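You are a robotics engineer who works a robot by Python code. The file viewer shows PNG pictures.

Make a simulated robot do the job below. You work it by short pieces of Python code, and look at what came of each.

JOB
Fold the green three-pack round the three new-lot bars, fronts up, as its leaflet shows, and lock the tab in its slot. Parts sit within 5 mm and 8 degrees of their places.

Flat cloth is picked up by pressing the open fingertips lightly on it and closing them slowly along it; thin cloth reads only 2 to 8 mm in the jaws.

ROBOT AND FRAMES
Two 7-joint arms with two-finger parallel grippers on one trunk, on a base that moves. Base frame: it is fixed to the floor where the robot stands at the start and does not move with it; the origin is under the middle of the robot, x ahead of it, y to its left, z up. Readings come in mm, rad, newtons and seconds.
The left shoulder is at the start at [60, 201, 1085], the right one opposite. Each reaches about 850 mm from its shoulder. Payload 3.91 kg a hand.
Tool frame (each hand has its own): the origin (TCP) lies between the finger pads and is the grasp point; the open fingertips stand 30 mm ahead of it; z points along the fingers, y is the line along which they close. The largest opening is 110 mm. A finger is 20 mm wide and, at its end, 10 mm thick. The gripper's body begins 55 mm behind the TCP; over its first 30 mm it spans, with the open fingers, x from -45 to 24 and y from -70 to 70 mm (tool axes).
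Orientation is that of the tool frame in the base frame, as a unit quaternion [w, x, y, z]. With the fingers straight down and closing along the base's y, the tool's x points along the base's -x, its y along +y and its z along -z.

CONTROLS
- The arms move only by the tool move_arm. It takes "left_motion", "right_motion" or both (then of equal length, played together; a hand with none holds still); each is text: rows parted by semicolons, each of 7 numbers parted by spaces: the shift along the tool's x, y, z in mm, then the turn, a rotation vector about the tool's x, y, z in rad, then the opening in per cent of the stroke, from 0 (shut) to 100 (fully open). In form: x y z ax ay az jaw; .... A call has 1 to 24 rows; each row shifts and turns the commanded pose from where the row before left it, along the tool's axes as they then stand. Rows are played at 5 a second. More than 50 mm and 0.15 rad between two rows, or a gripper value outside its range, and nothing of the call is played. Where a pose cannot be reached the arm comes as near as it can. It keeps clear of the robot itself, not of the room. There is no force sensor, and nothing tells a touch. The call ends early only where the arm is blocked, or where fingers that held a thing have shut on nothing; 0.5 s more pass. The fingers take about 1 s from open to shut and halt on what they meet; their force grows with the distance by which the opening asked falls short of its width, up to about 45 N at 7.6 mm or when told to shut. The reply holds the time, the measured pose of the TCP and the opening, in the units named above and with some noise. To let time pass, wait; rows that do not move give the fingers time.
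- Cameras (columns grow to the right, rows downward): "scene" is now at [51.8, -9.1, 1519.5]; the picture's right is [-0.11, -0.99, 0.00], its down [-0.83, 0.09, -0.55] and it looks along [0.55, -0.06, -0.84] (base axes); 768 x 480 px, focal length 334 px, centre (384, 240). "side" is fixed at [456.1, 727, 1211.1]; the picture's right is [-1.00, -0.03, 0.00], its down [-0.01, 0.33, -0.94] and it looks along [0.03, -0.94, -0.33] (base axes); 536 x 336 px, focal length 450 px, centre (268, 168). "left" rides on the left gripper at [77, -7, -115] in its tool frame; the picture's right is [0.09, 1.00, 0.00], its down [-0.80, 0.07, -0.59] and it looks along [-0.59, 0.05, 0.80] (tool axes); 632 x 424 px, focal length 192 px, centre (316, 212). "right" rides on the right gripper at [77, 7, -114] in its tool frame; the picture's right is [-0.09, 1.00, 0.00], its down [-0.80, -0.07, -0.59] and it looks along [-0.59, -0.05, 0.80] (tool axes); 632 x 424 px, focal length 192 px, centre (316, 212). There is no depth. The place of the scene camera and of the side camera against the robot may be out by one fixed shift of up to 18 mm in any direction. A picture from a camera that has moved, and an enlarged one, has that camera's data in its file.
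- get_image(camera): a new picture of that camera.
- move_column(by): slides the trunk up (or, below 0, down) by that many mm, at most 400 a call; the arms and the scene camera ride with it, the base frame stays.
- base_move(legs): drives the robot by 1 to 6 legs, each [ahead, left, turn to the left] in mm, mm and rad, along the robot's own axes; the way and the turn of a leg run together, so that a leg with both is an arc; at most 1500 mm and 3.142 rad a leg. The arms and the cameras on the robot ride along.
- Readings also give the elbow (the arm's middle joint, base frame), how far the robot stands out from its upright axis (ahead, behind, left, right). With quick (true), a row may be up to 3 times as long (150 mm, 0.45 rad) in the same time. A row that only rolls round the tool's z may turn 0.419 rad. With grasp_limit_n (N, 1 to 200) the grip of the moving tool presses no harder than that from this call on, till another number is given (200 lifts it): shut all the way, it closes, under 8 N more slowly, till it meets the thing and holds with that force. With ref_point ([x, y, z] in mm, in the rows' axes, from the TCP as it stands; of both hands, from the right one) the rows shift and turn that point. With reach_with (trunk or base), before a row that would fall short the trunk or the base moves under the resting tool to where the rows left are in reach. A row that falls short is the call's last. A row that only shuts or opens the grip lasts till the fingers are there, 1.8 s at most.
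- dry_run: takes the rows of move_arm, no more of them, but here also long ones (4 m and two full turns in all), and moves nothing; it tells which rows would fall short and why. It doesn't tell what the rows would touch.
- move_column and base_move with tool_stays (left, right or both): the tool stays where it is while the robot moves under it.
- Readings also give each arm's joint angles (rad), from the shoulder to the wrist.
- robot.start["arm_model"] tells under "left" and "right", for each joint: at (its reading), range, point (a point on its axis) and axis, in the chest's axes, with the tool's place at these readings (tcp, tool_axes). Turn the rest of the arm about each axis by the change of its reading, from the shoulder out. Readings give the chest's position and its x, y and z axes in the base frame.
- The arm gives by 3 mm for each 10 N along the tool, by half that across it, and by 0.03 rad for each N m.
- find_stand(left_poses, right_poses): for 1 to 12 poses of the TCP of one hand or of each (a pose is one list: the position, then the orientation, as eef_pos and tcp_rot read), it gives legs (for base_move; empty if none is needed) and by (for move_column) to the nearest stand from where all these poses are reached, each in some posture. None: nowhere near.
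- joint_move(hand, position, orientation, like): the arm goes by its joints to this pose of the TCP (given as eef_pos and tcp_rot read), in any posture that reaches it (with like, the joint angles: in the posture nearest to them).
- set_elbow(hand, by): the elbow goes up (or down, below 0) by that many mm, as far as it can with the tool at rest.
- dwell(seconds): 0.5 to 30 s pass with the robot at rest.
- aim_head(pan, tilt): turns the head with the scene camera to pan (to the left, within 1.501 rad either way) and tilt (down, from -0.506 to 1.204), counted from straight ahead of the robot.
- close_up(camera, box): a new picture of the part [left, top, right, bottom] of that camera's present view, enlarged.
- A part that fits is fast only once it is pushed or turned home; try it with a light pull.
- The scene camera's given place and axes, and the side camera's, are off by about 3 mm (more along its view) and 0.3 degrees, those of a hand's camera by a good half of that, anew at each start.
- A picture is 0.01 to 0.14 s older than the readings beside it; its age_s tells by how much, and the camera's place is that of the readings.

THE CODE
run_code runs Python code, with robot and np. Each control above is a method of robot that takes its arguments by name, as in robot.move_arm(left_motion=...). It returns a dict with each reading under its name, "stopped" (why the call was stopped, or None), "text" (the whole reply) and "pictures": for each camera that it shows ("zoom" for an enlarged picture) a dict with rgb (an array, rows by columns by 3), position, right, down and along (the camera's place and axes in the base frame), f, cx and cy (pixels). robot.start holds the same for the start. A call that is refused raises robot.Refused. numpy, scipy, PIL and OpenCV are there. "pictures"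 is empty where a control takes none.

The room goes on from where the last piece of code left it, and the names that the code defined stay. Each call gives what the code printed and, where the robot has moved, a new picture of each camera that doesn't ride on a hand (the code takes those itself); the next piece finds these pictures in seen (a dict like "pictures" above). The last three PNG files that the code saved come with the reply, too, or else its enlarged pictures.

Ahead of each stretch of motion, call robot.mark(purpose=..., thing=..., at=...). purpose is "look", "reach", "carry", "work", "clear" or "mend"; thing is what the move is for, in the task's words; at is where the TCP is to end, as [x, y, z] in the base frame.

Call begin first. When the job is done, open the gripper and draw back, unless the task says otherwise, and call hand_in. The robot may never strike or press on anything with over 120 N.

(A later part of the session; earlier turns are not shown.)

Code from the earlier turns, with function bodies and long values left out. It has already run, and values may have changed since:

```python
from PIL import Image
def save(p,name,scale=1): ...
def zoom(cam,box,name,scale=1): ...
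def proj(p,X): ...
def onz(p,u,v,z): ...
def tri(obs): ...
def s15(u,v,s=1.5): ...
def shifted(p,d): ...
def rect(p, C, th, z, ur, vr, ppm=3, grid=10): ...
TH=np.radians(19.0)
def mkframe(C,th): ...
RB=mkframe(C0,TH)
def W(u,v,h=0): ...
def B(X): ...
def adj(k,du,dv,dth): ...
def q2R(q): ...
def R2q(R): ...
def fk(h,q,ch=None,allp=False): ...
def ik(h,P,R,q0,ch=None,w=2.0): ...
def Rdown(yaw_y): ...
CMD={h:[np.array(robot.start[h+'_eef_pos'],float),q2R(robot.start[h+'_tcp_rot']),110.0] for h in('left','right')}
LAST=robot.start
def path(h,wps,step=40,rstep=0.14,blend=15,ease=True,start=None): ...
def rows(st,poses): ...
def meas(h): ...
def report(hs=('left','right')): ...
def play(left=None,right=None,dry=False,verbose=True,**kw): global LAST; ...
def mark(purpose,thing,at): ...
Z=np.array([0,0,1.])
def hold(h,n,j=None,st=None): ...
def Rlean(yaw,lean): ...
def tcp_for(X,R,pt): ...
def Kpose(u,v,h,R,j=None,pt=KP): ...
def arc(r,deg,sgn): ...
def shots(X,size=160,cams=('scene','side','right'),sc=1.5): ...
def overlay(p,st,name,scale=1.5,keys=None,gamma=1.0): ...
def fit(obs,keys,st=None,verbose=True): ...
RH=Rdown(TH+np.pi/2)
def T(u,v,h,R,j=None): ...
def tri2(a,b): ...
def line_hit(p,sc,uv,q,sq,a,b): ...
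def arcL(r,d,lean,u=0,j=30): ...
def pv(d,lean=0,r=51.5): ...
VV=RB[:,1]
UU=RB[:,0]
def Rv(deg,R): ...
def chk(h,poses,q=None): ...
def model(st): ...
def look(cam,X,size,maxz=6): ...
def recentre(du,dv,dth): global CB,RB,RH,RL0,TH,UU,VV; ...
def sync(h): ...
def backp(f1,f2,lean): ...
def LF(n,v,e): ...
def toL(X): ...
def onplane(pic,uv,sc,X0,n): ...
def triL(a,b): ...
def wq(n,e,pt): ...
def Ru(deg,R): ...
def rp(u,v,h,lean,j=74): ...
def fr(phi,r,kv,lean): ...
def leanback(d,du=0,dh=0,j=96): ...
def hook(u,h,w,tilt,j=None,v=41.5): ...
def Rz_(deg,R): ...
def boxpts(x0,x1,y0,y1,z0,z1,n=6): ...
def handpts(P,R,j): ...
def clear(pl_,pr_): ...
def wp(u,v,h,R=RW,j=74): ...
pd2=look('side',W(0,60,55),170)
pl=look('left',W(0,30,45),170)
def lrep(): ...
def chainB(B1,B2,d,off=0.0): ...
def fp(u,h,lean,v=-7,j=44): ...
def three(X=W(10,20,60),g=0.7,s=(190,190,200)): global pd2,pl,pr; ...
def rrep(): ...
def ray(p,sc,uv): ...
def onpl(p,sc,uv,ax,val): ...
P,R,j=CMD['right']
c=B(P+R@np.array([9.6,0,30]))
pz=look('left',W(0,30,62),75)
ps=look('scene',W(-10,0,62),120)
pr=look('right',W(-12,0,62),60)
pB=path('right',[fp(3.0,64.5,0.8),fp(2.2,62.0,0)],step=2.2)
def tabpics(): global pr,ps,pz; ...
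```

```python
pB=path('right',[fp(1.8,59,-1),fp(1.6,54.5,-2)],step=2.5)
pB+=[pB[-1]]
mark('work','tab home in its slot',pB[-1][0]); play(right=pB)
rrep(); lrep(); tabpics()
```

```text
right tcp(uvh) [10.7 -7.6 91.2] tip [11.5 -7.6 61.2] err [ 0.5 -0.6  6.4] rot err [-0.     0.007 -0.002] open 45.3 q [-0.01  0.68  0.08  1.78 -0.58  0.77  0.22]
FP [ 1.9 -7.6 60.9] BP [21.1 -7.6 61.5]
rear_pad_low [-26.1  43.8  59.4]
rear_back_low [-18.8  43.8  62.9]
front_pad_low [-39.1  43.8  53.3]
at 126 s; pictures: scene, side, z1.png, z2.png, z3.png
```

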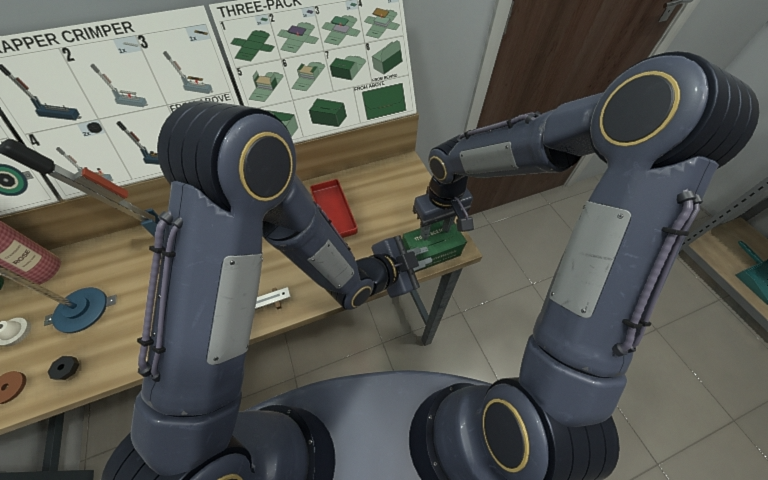

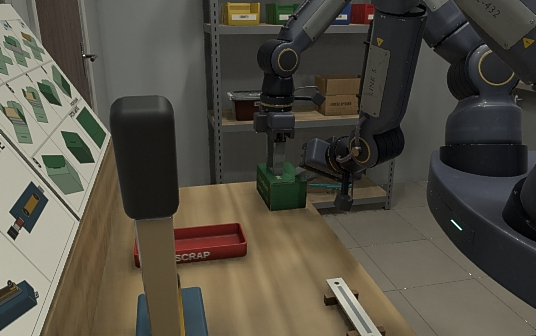

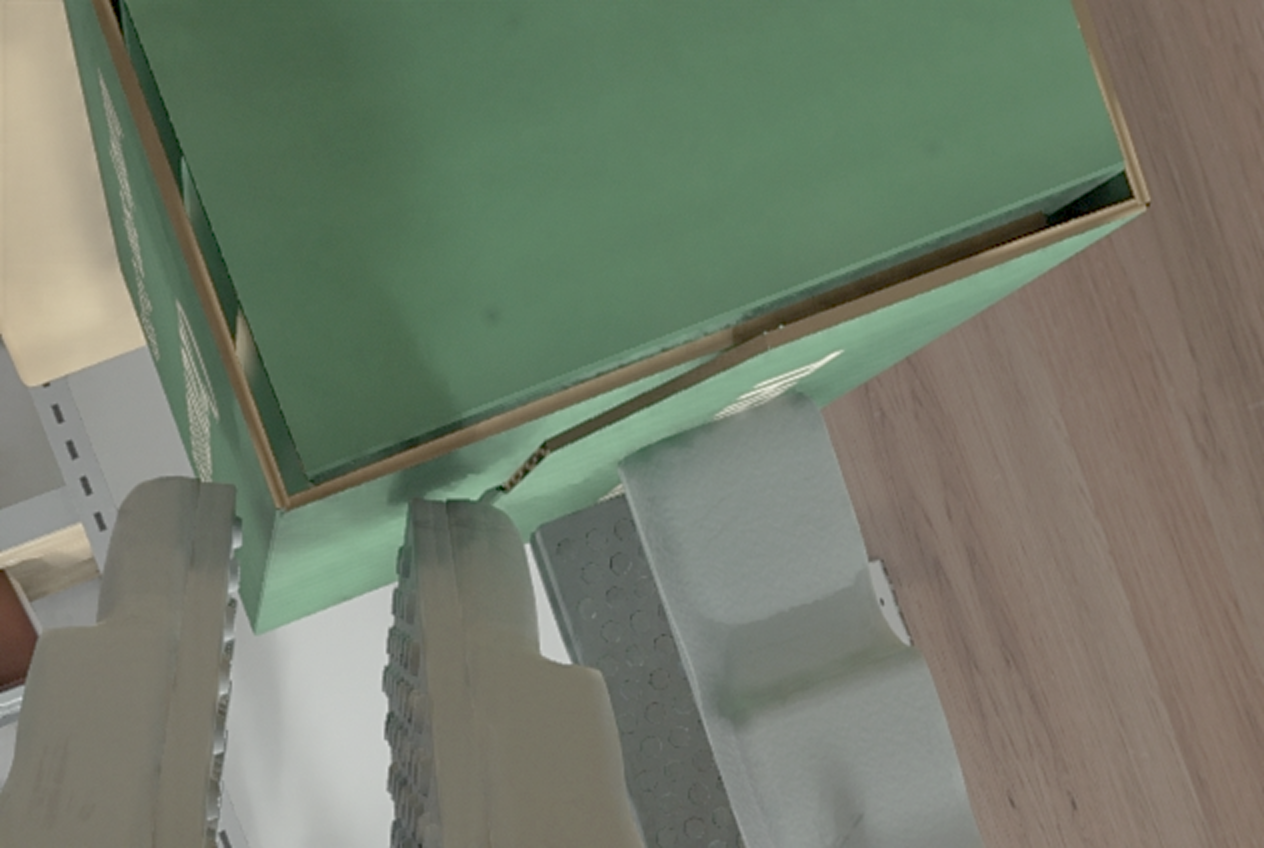

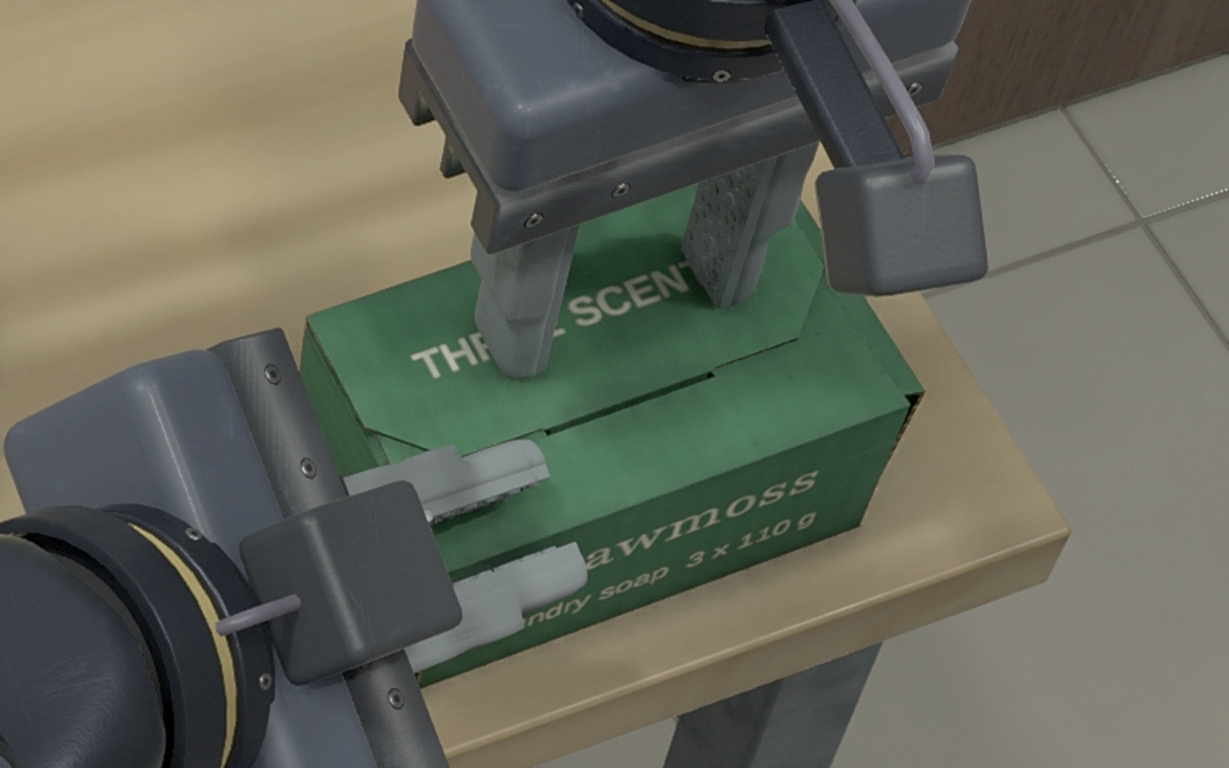

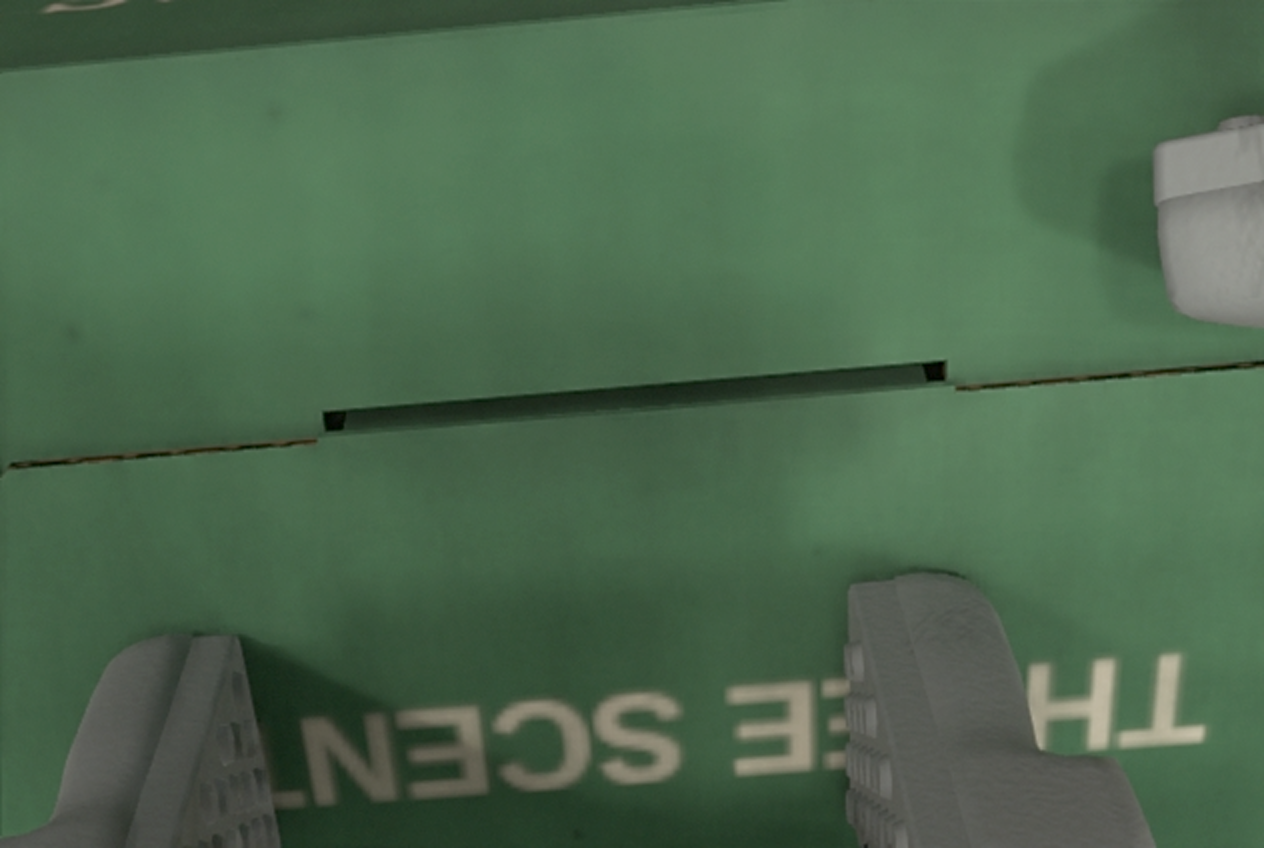

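```python
pB=path('right',[fp(1.6,64,-2)],step=3.5)
mark('work','check that the tab stays in its slot',pB[-1][0]); play(right=pB)
rrep(); lrep(); tabpics()
```

```text
right tcp(uvh) [ 9.8 -7.5 94.3] tip [11.  -7.7 64.3] err [-0.3 -0.5 -0. ] rot err [-0.005 -0.003 -0.004] open 45.4 q [-0.02  0.66  0.08  1.79 -0.58  0.77  0.23]
FP [ 1.4 -7.7 64. ] BP [20.6 -7.7 64.7]
rear_pad_low [-26.1  43.9  59.4]
rear_back_low [-18.8  43.9  62.8]
front_pad_low [-39.   43.9  53.4]
at 127 s; pictures: scene, side, z1.png, z2.png, z3.png
```

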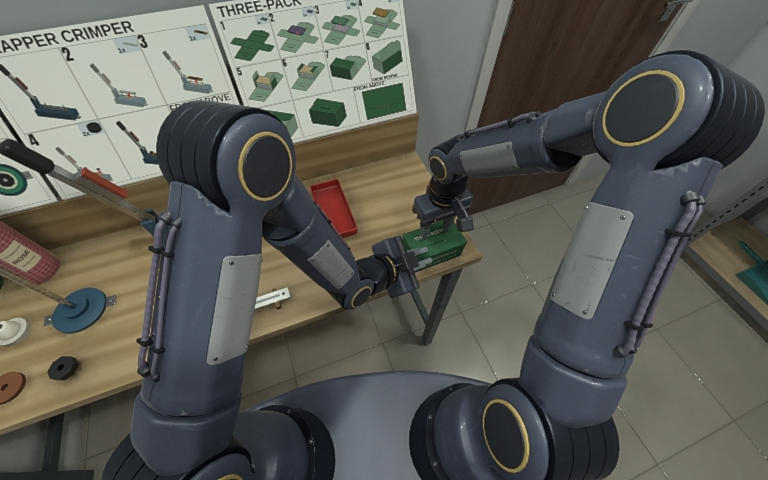

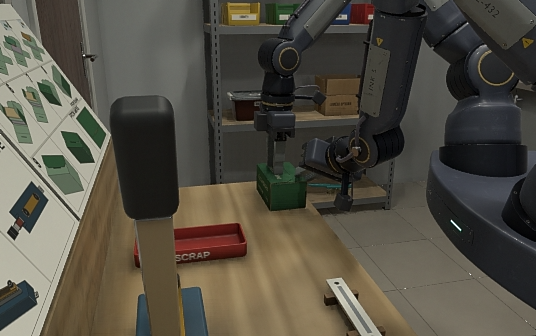

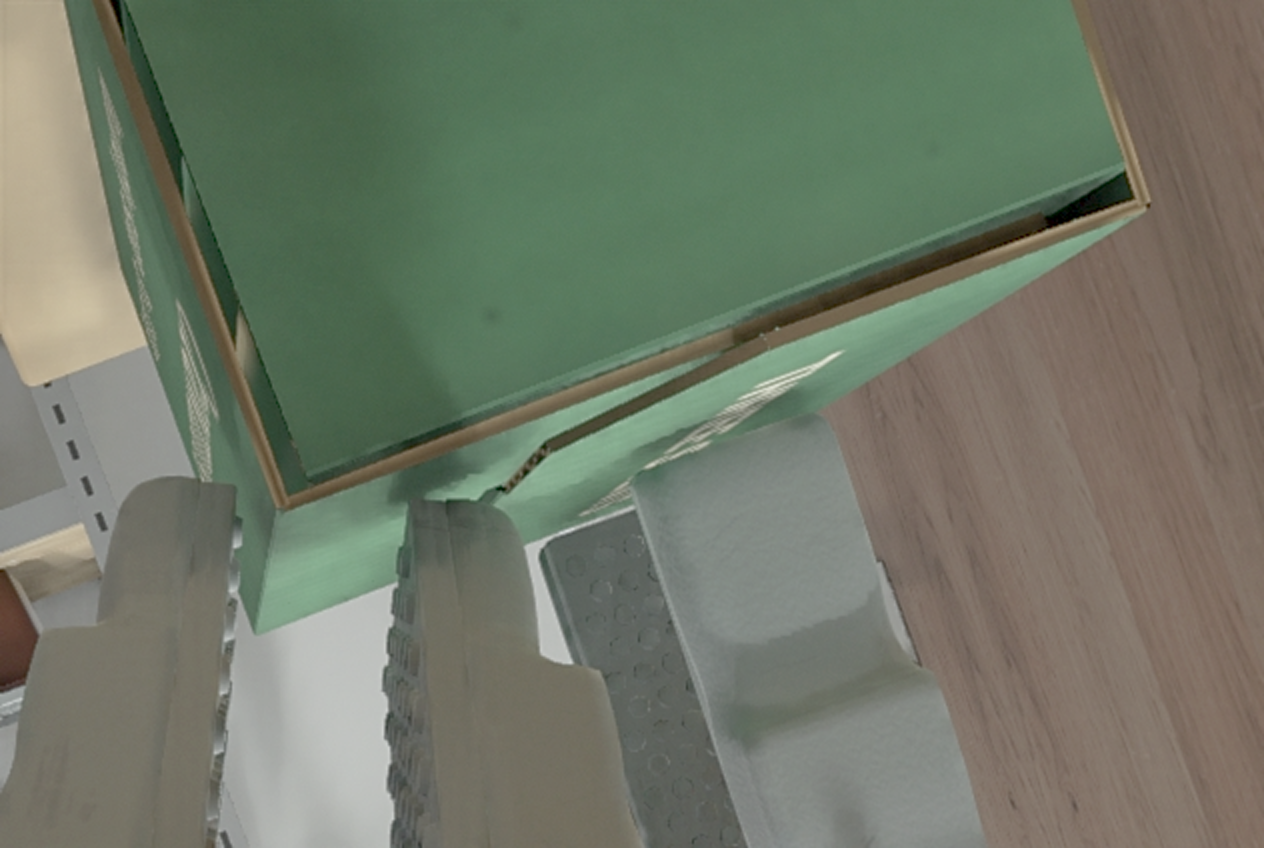

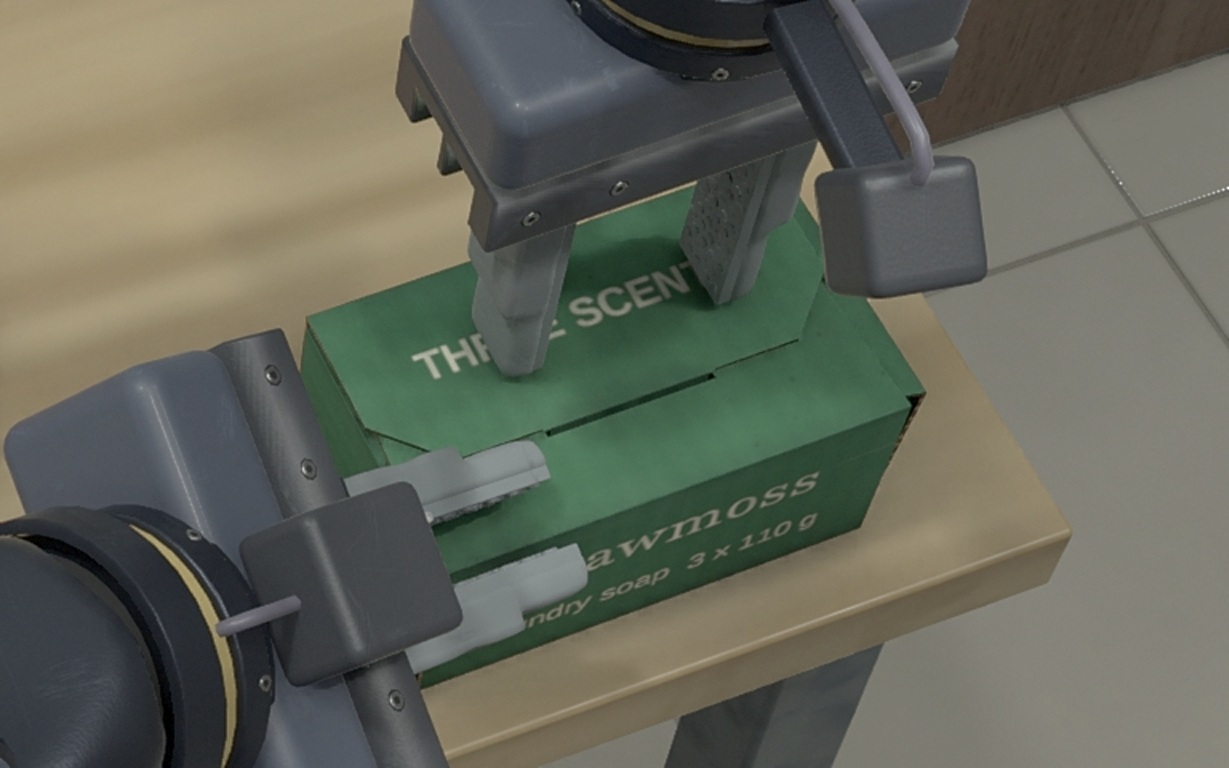

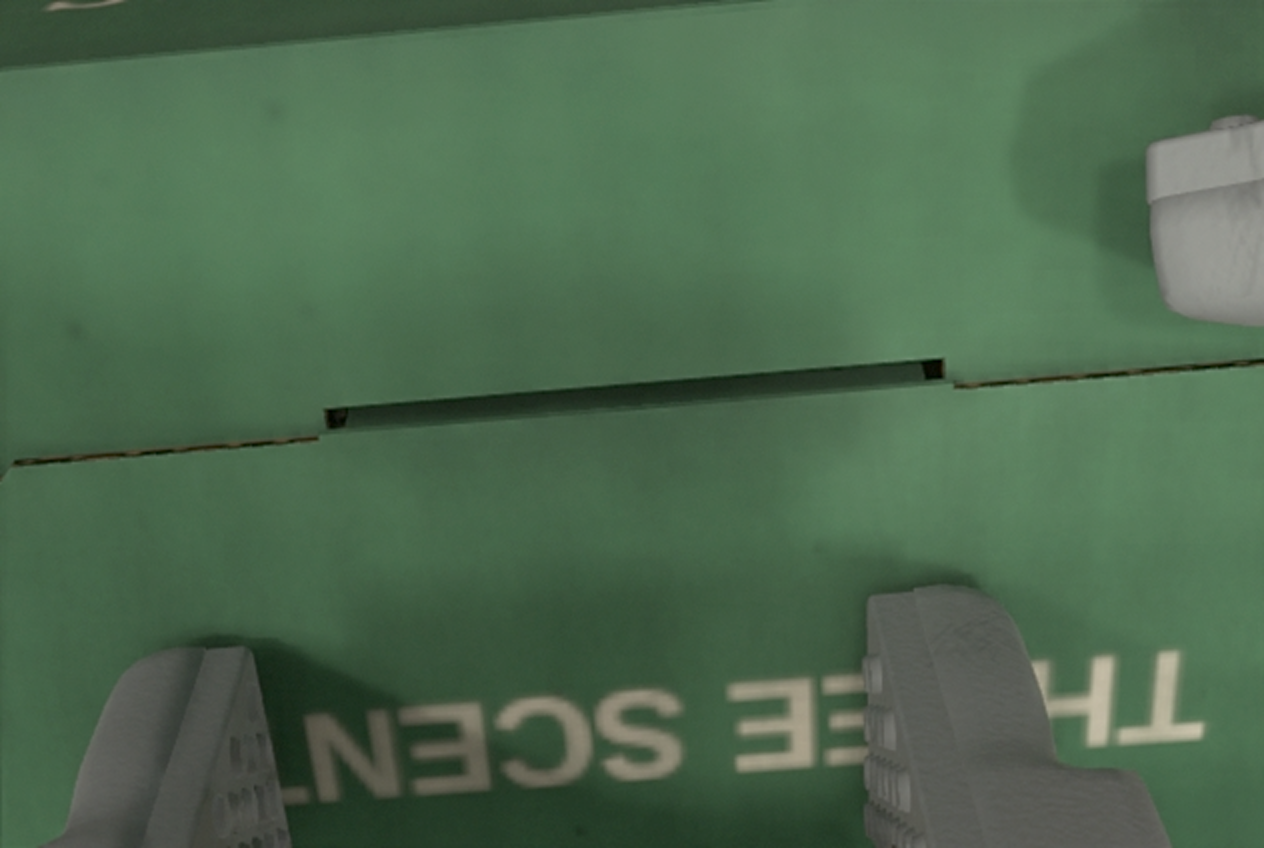

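```python
pA=path('right',[T(8,-20,76,RH,44),T(-6,-96,76,RH,44),T(-9,-107,62,RH,44),T(-9,-106,45,RH,44)],step=34,blend=7)
pB=path('right',[T(-9,-93.3,45,RH,44)],step=5,start=pA[-1])
for p in pA+pB:
    P,R,j=p; print(B(P+R@np.array([0,22.7+10.2,30])).round(0))
mark('reach','right side wall of the three-pack',pA[-1][0]); play(right=pA)
mark('work','right side wall of the three-pack',pB[-1][0]); play(right=pB)
lrep()
ps=look('scene',W(0,-10,50),150); overlay(ps,None,'z1.png',1.6,gamma=0.7)
pr=look('right',W(0,-50,50),110); overlay(pr,None,'z2.png',2,gamma=0.7)
```

```text
[ 8. 13. 74.]
[  3. -13.  76.]
[ -2. -40.  76.]
[ -7. -65.  72.]
[ -9. -73.  55.]
[ -9. -73.  45.]
[ -9. -70.  45.]
[ -9. -66.  45.]
[ -9. -62.  45.]
[ -9. -60.  45.]
right tcp(uvh) [ -10.  -107.3   73.2] tip [ -10.1 -107.4   43.2] err [-1.  -1.3 -1.8] rot err [-0.002  0.002  0.   ] open 45.4 q [ 0.2   0.67  0.06  1.7  -0.55  0.79 -0.05]
right tcp(uvh) [-10.5 -94.3  75.7] tip [-10.6 -94.4  45.7] err [-1.5 -1.   0.7] rot err [-0.004  0.003  0.   ] open 45.4 q [ 0.18  0.67  0.05  1.72 -0.56  0.78 -0.02]
rear_pad_low [-26.   43.9  59.5]
rear_back_low [-18.8  43.9  63. ]
front_pad_low [-39.1  43.9  53.4]
at 130 s; pictures: scene, side, z1.png, z2.png
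```

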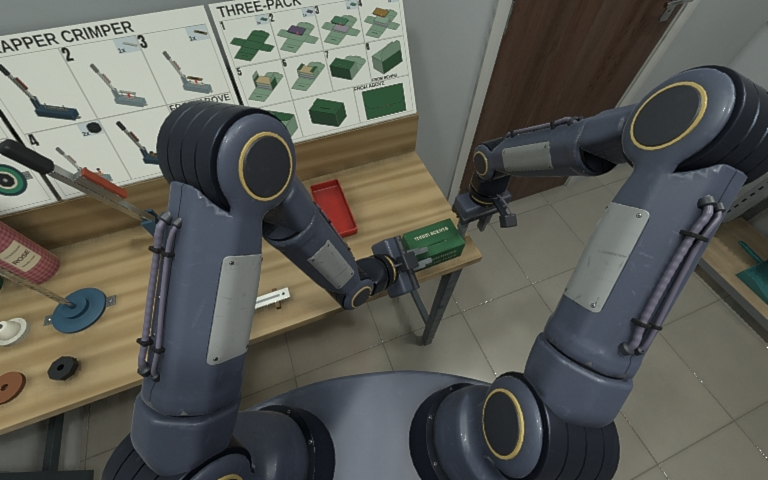

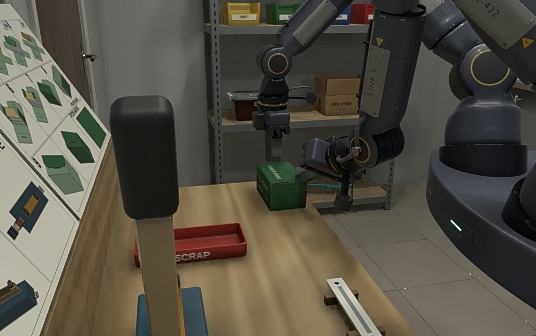

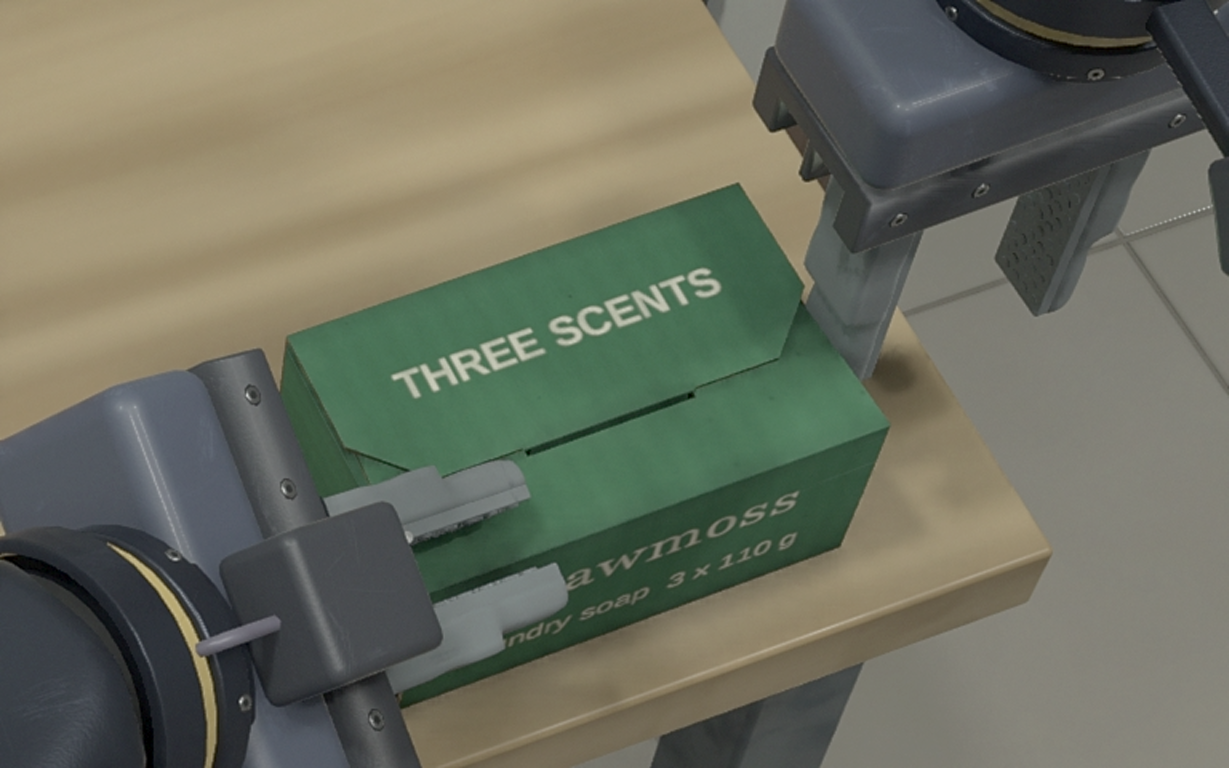

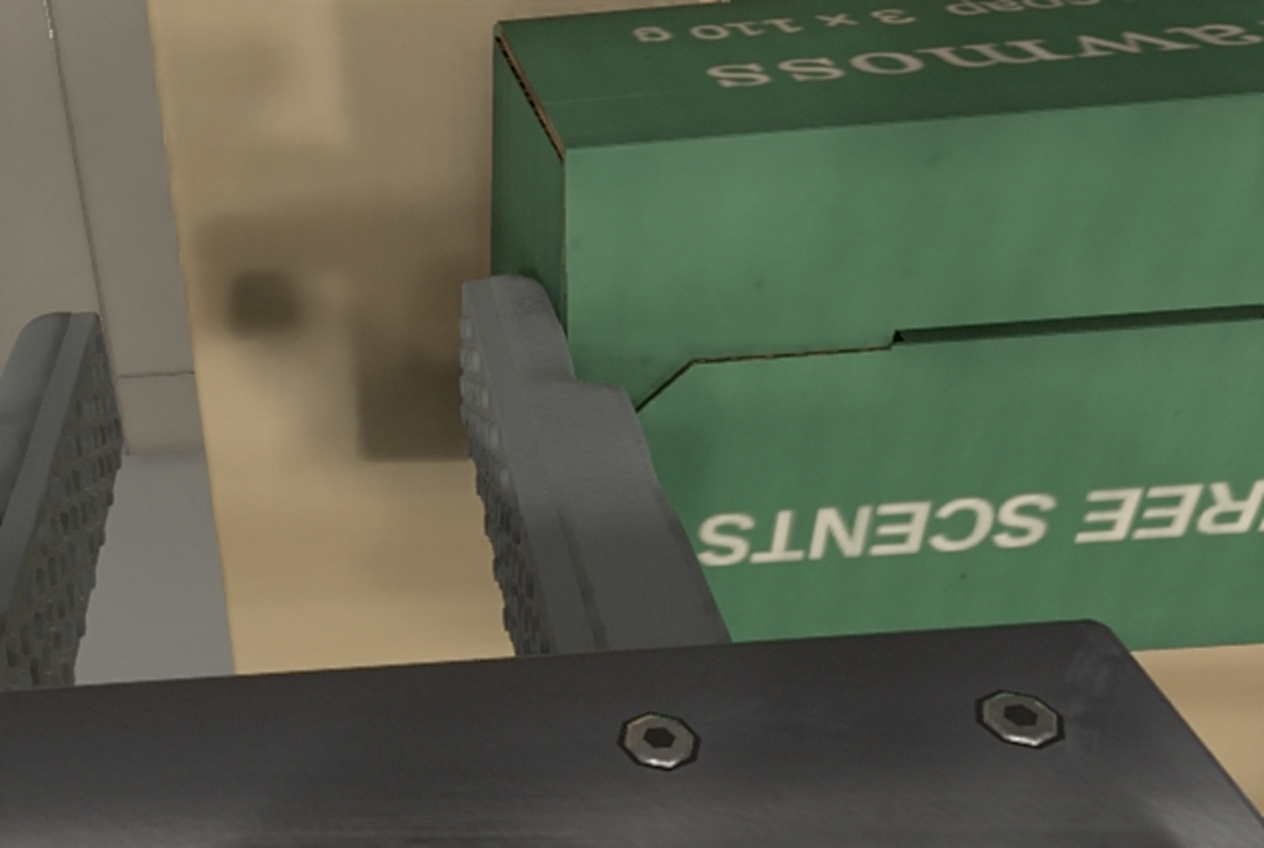

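```python
L=path('left',[hook(-27.2,58,13.7,25,v=42.6),hook(-30,67,13.7,25,v=44)],step=3.5,blend=1)
mark('clear','three-pack',L[-1][0]); play(left=L)
lrep()
pz=look('left',W(0,40,45),120); overlay(pz,None,'z1.png',2,gamma=0.55)
ps=look('scene',W(0,0,50),150); overlay(ps,None,'z2.png',1.6,gamma=0.7)
pr=look('right',W(-5,-30,55),110); overlay(pr,None,'z3.png',2,gamma=0.7)
```

```text
left tcp(uvh) [-47.7  64.   88.4] tip [-40.5  39.4  72.9] err [-0.9  0.9  1.6] rot err [-0.004  0.002 -0.005] open 13.9 q [-0.64  1.   -0.1   2.14 -0.33 -0.77 -0.67]
rear_pad_low [-30.9  44.7  68.7]
rear_back_low [-23.7  44.7  72.1]
front_pad_low [-43.5  44.8  62.9]
at 132 s; pictures: scene, side, z1.png, z2.png, z3.png
```

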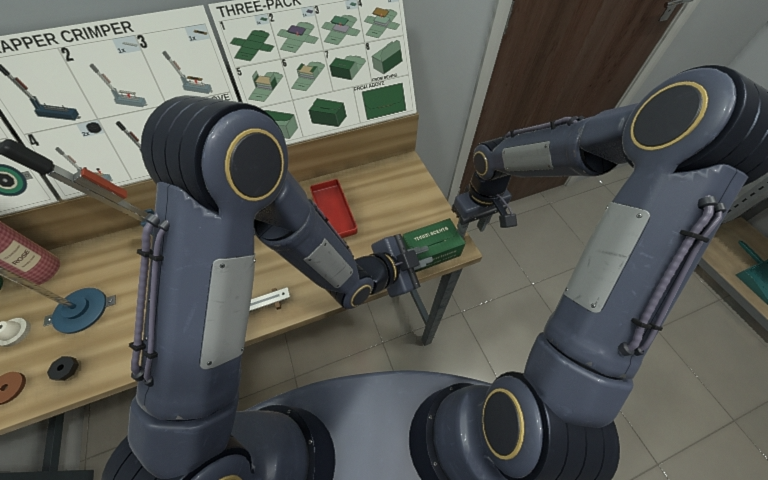

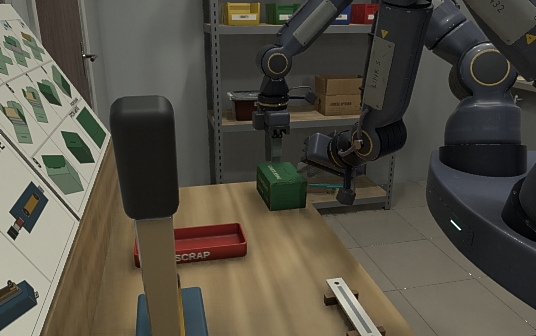

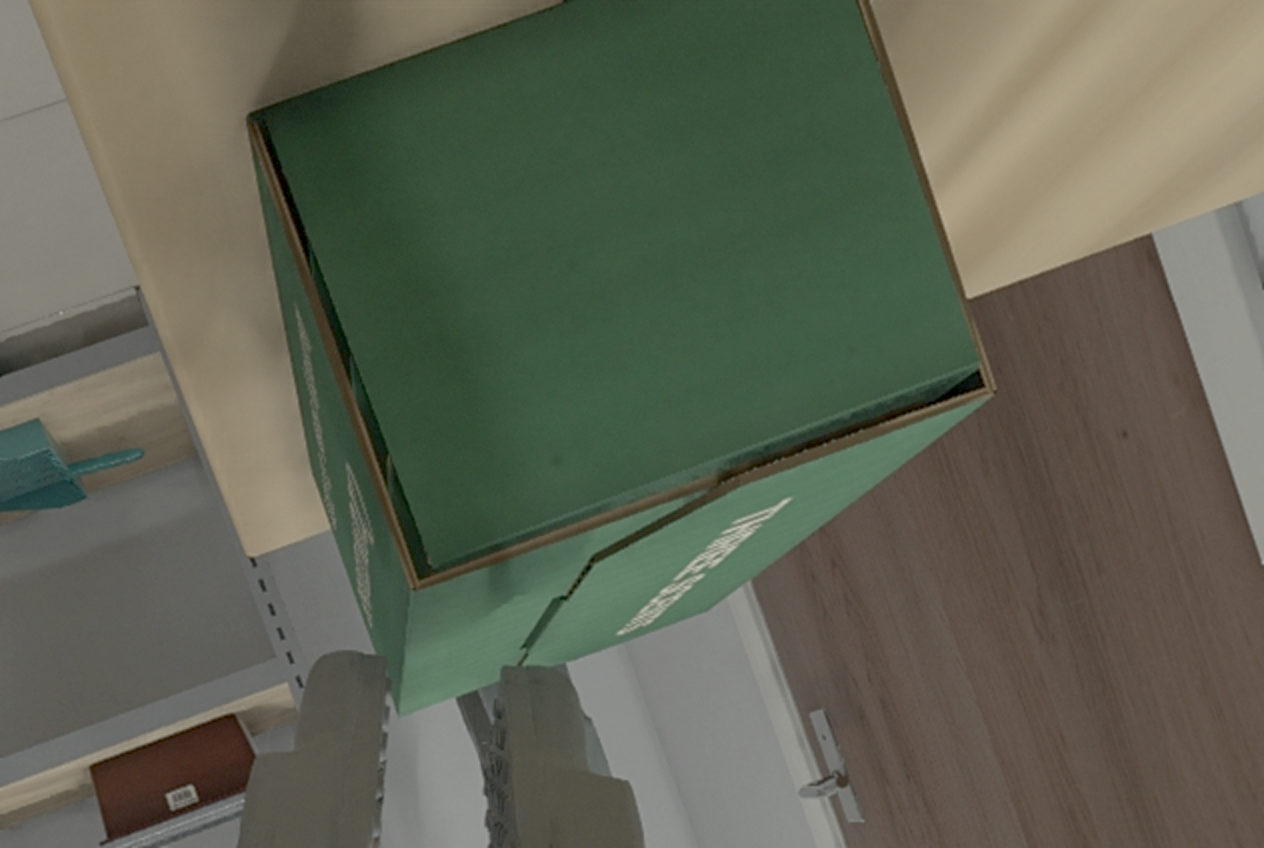

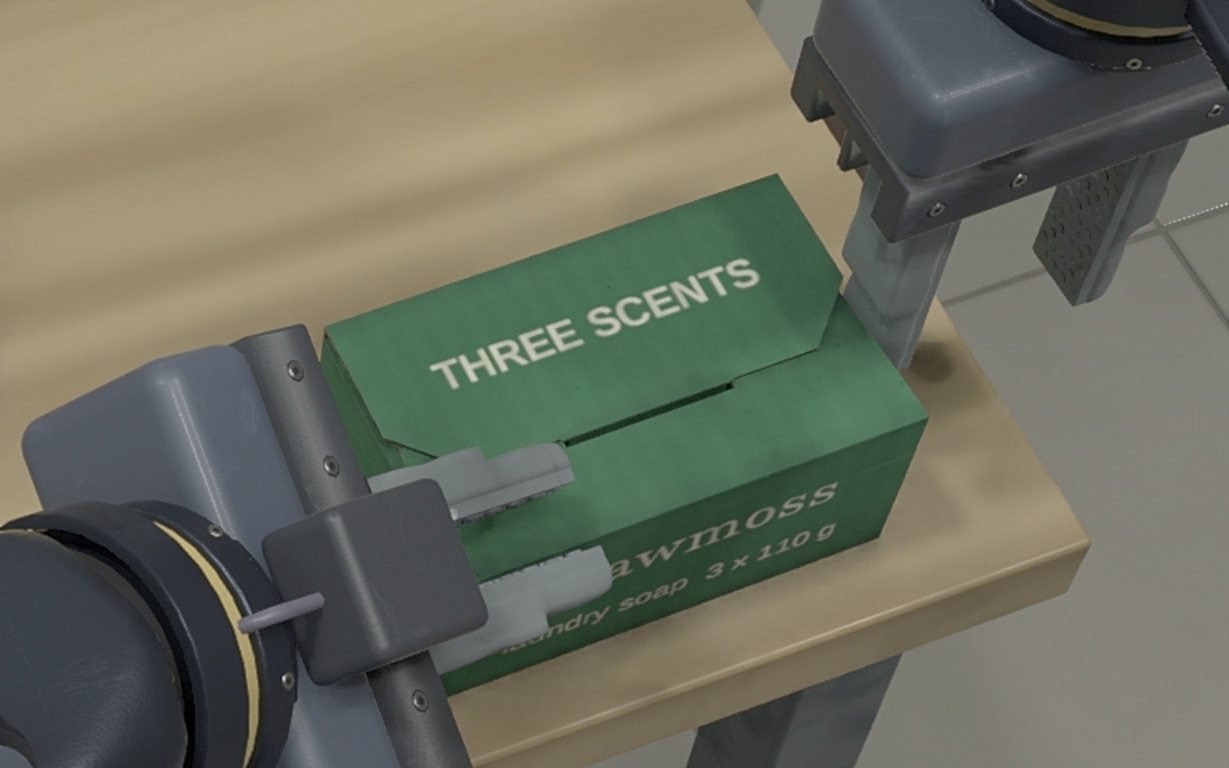

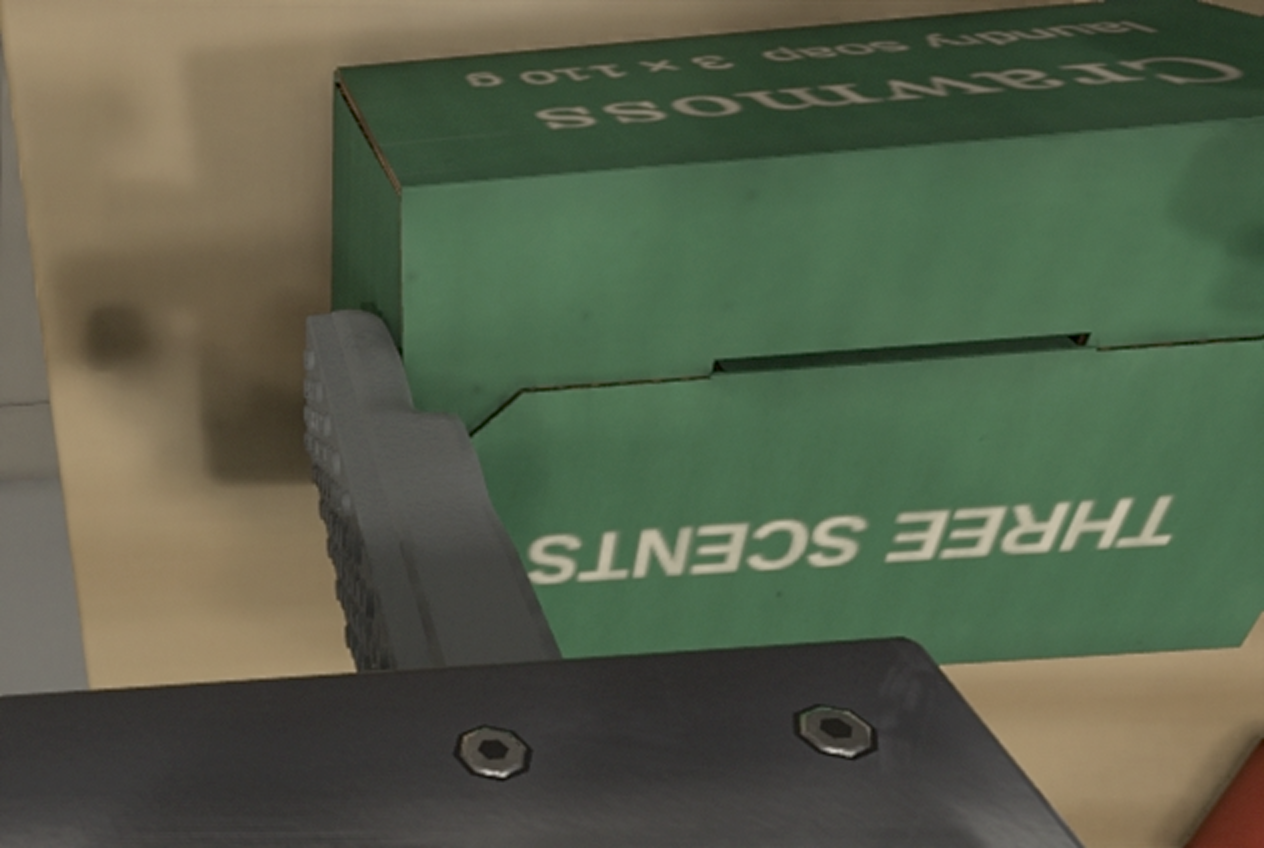

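```python
print({k:LAST[k] for k in LAST if 'elbow' in k})
Pl,Rl,jl=CMD['left']
L=path('left',[(Pl+Z*25+VV*8,Rl,25),(Pl+Z*120+VV*55+UU*25,Rv(12,Rlean(TH,42)),110)],step=30,blend=8)
Rr=path('right',[T(-9,-108,50,RH,44),T(-9,-125,100,RH,60),T(-9,-150,185,RH,110)],step=30,blend=6)
r=play(left=L,right=Rr,dry=True)
if 'every row is in reach' in r['text']:
    mark('clear','three-pack',Rr[-1][0]); play(left=L,right=Rr)
    print({k:LAST[k] for k in LAST if 'elbow' in k})
ps=look('scene',W(0,0,35),170); overlay(ps,None,'z1.png',1.6,gamma=0.7)
pd2=look('side',W(0,20,35),130); overlay(pd2,None,'z2.png',2,gamma=0.7)
pr=look('right',W(0,-20,35),140); overlay(pr,None,'z3.png',2,gamma=0.7)
```

```text
{'left_elbow': [287.7, 106.3, 1313.9], 'right_elbow': [266.0, -329.8, 1319.9]}
every row is in reach
left tcp(uvh) [-20.7 118.3 209.7] tip [-15.9  98.1 188.1] err [1.1 0.2 2.9] rot err [-0.007 -0.004  0.004] open 109.6 q [-0.28  0.5   0.33  2.09 -0.53  0.11 -0.39]
right tcp(uvh) [  -8.9 -149.7  214.8] tip [  -9.  -149.9  184.8] err [ 0.1  0.3 -0.2] rot err [-0.004  0.003 -0.002] open 110.2 q [ 0.23  0.46  0.14  1.49 -0.45  1.19 -0.23]
{'left_elbow': [216.7, 261.4, 1375.8], 'right_elbow': [205.7, -338.6, 1354.8]}
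at 134 s; pictures: scene, side, z1.png, z2.png, z3.png
```

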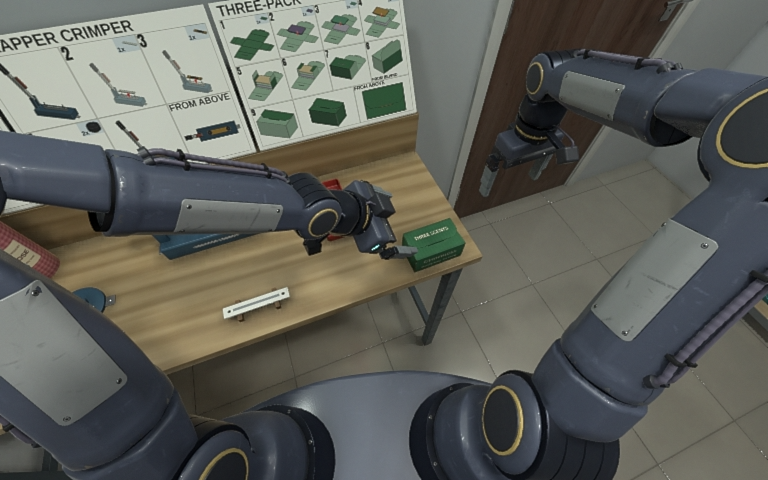

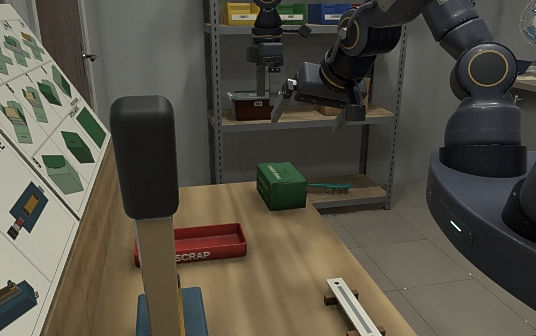

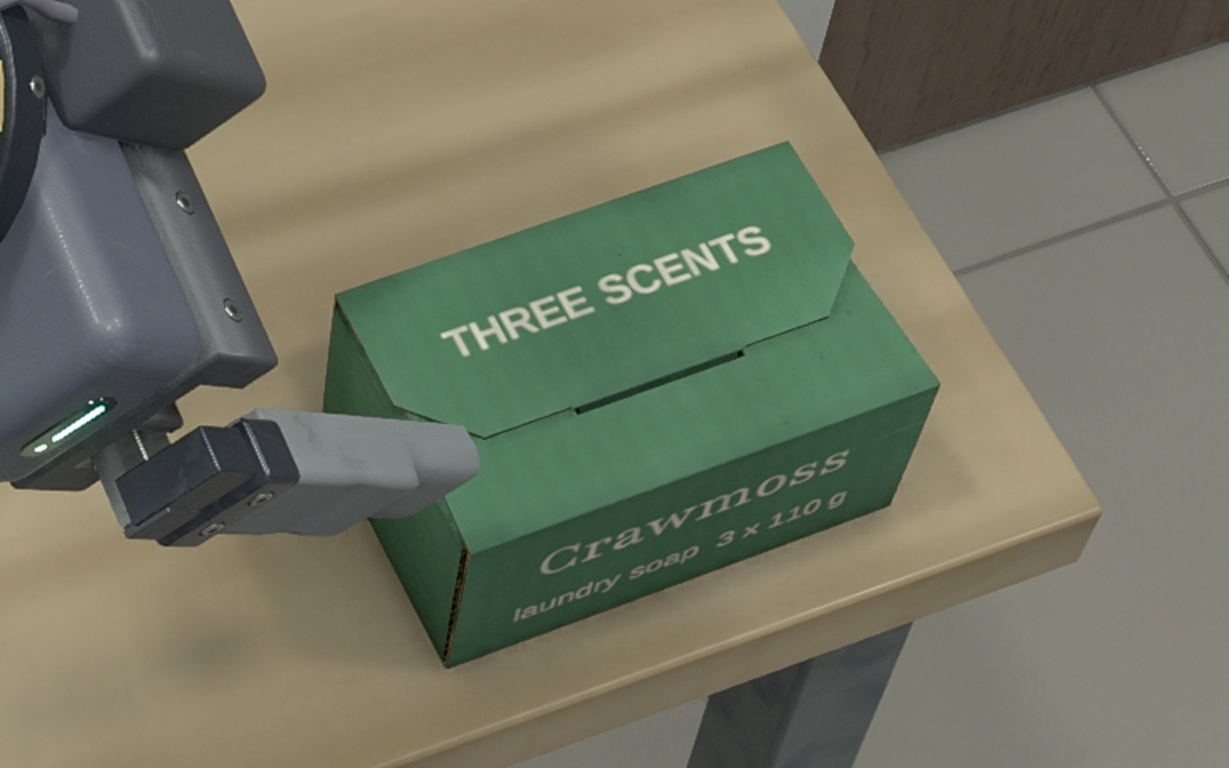

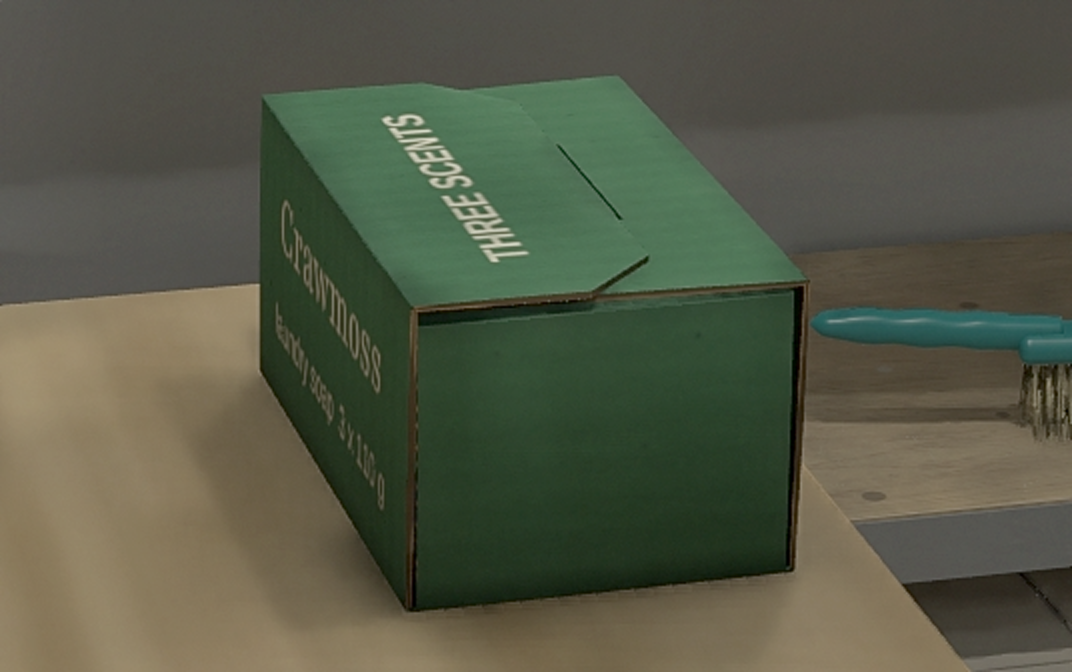

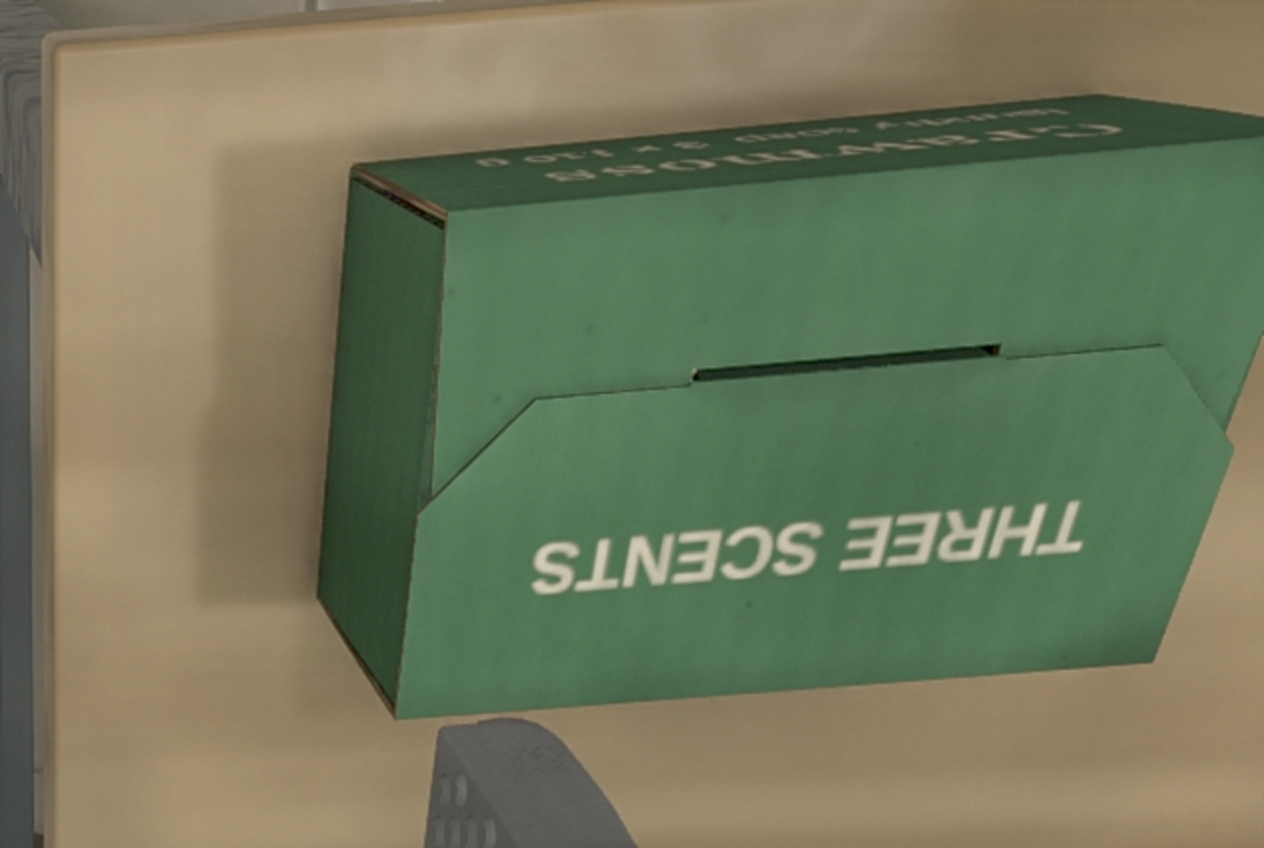

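```python
mark('clear','three-pack',CMD['right'][0])
LAST=robot.dwell(seconds=2)
pd3=look('side',W(0,20,35),130); pr3=look('right',W(0,-20,35),140)
a=np.hstack([overlay(pd2,None,None,1.2,gamma=0.7),overlay(pd3,None,None,1.2,gamma=0.7)]); b=np.hstack([overlay(pr,None,None,1,gamma=0.7),overlay(pr3,None,None,1,gamma=0.7)])
w=min(a.shape[1],b.shape[1]); Image.fromarray(np.vstack([a[:,:w],b[:,:w]])).save('z1.png')
s0=robot.start['pictures']; n1=robot.get_image(camera='scene')['pictures']['scene']; n2=robot.get_image(camera='side')['pictures']['side']
Image.fromarray(np.hstack([np.asarray(s0['scene']['rgb']),np.asarray(n1['rgb'])]).astype(np.uint8)).save('z2.png')
Image.fromarray(np.hstack([np.asarray(s0['side']['rgb']),np.asarray(n2['rgb'])]).astype(np.uint8)).save('z3.png')
```

```text
at 136 s; pictures: scene, side, z1.png, z2.png, z3.png
```

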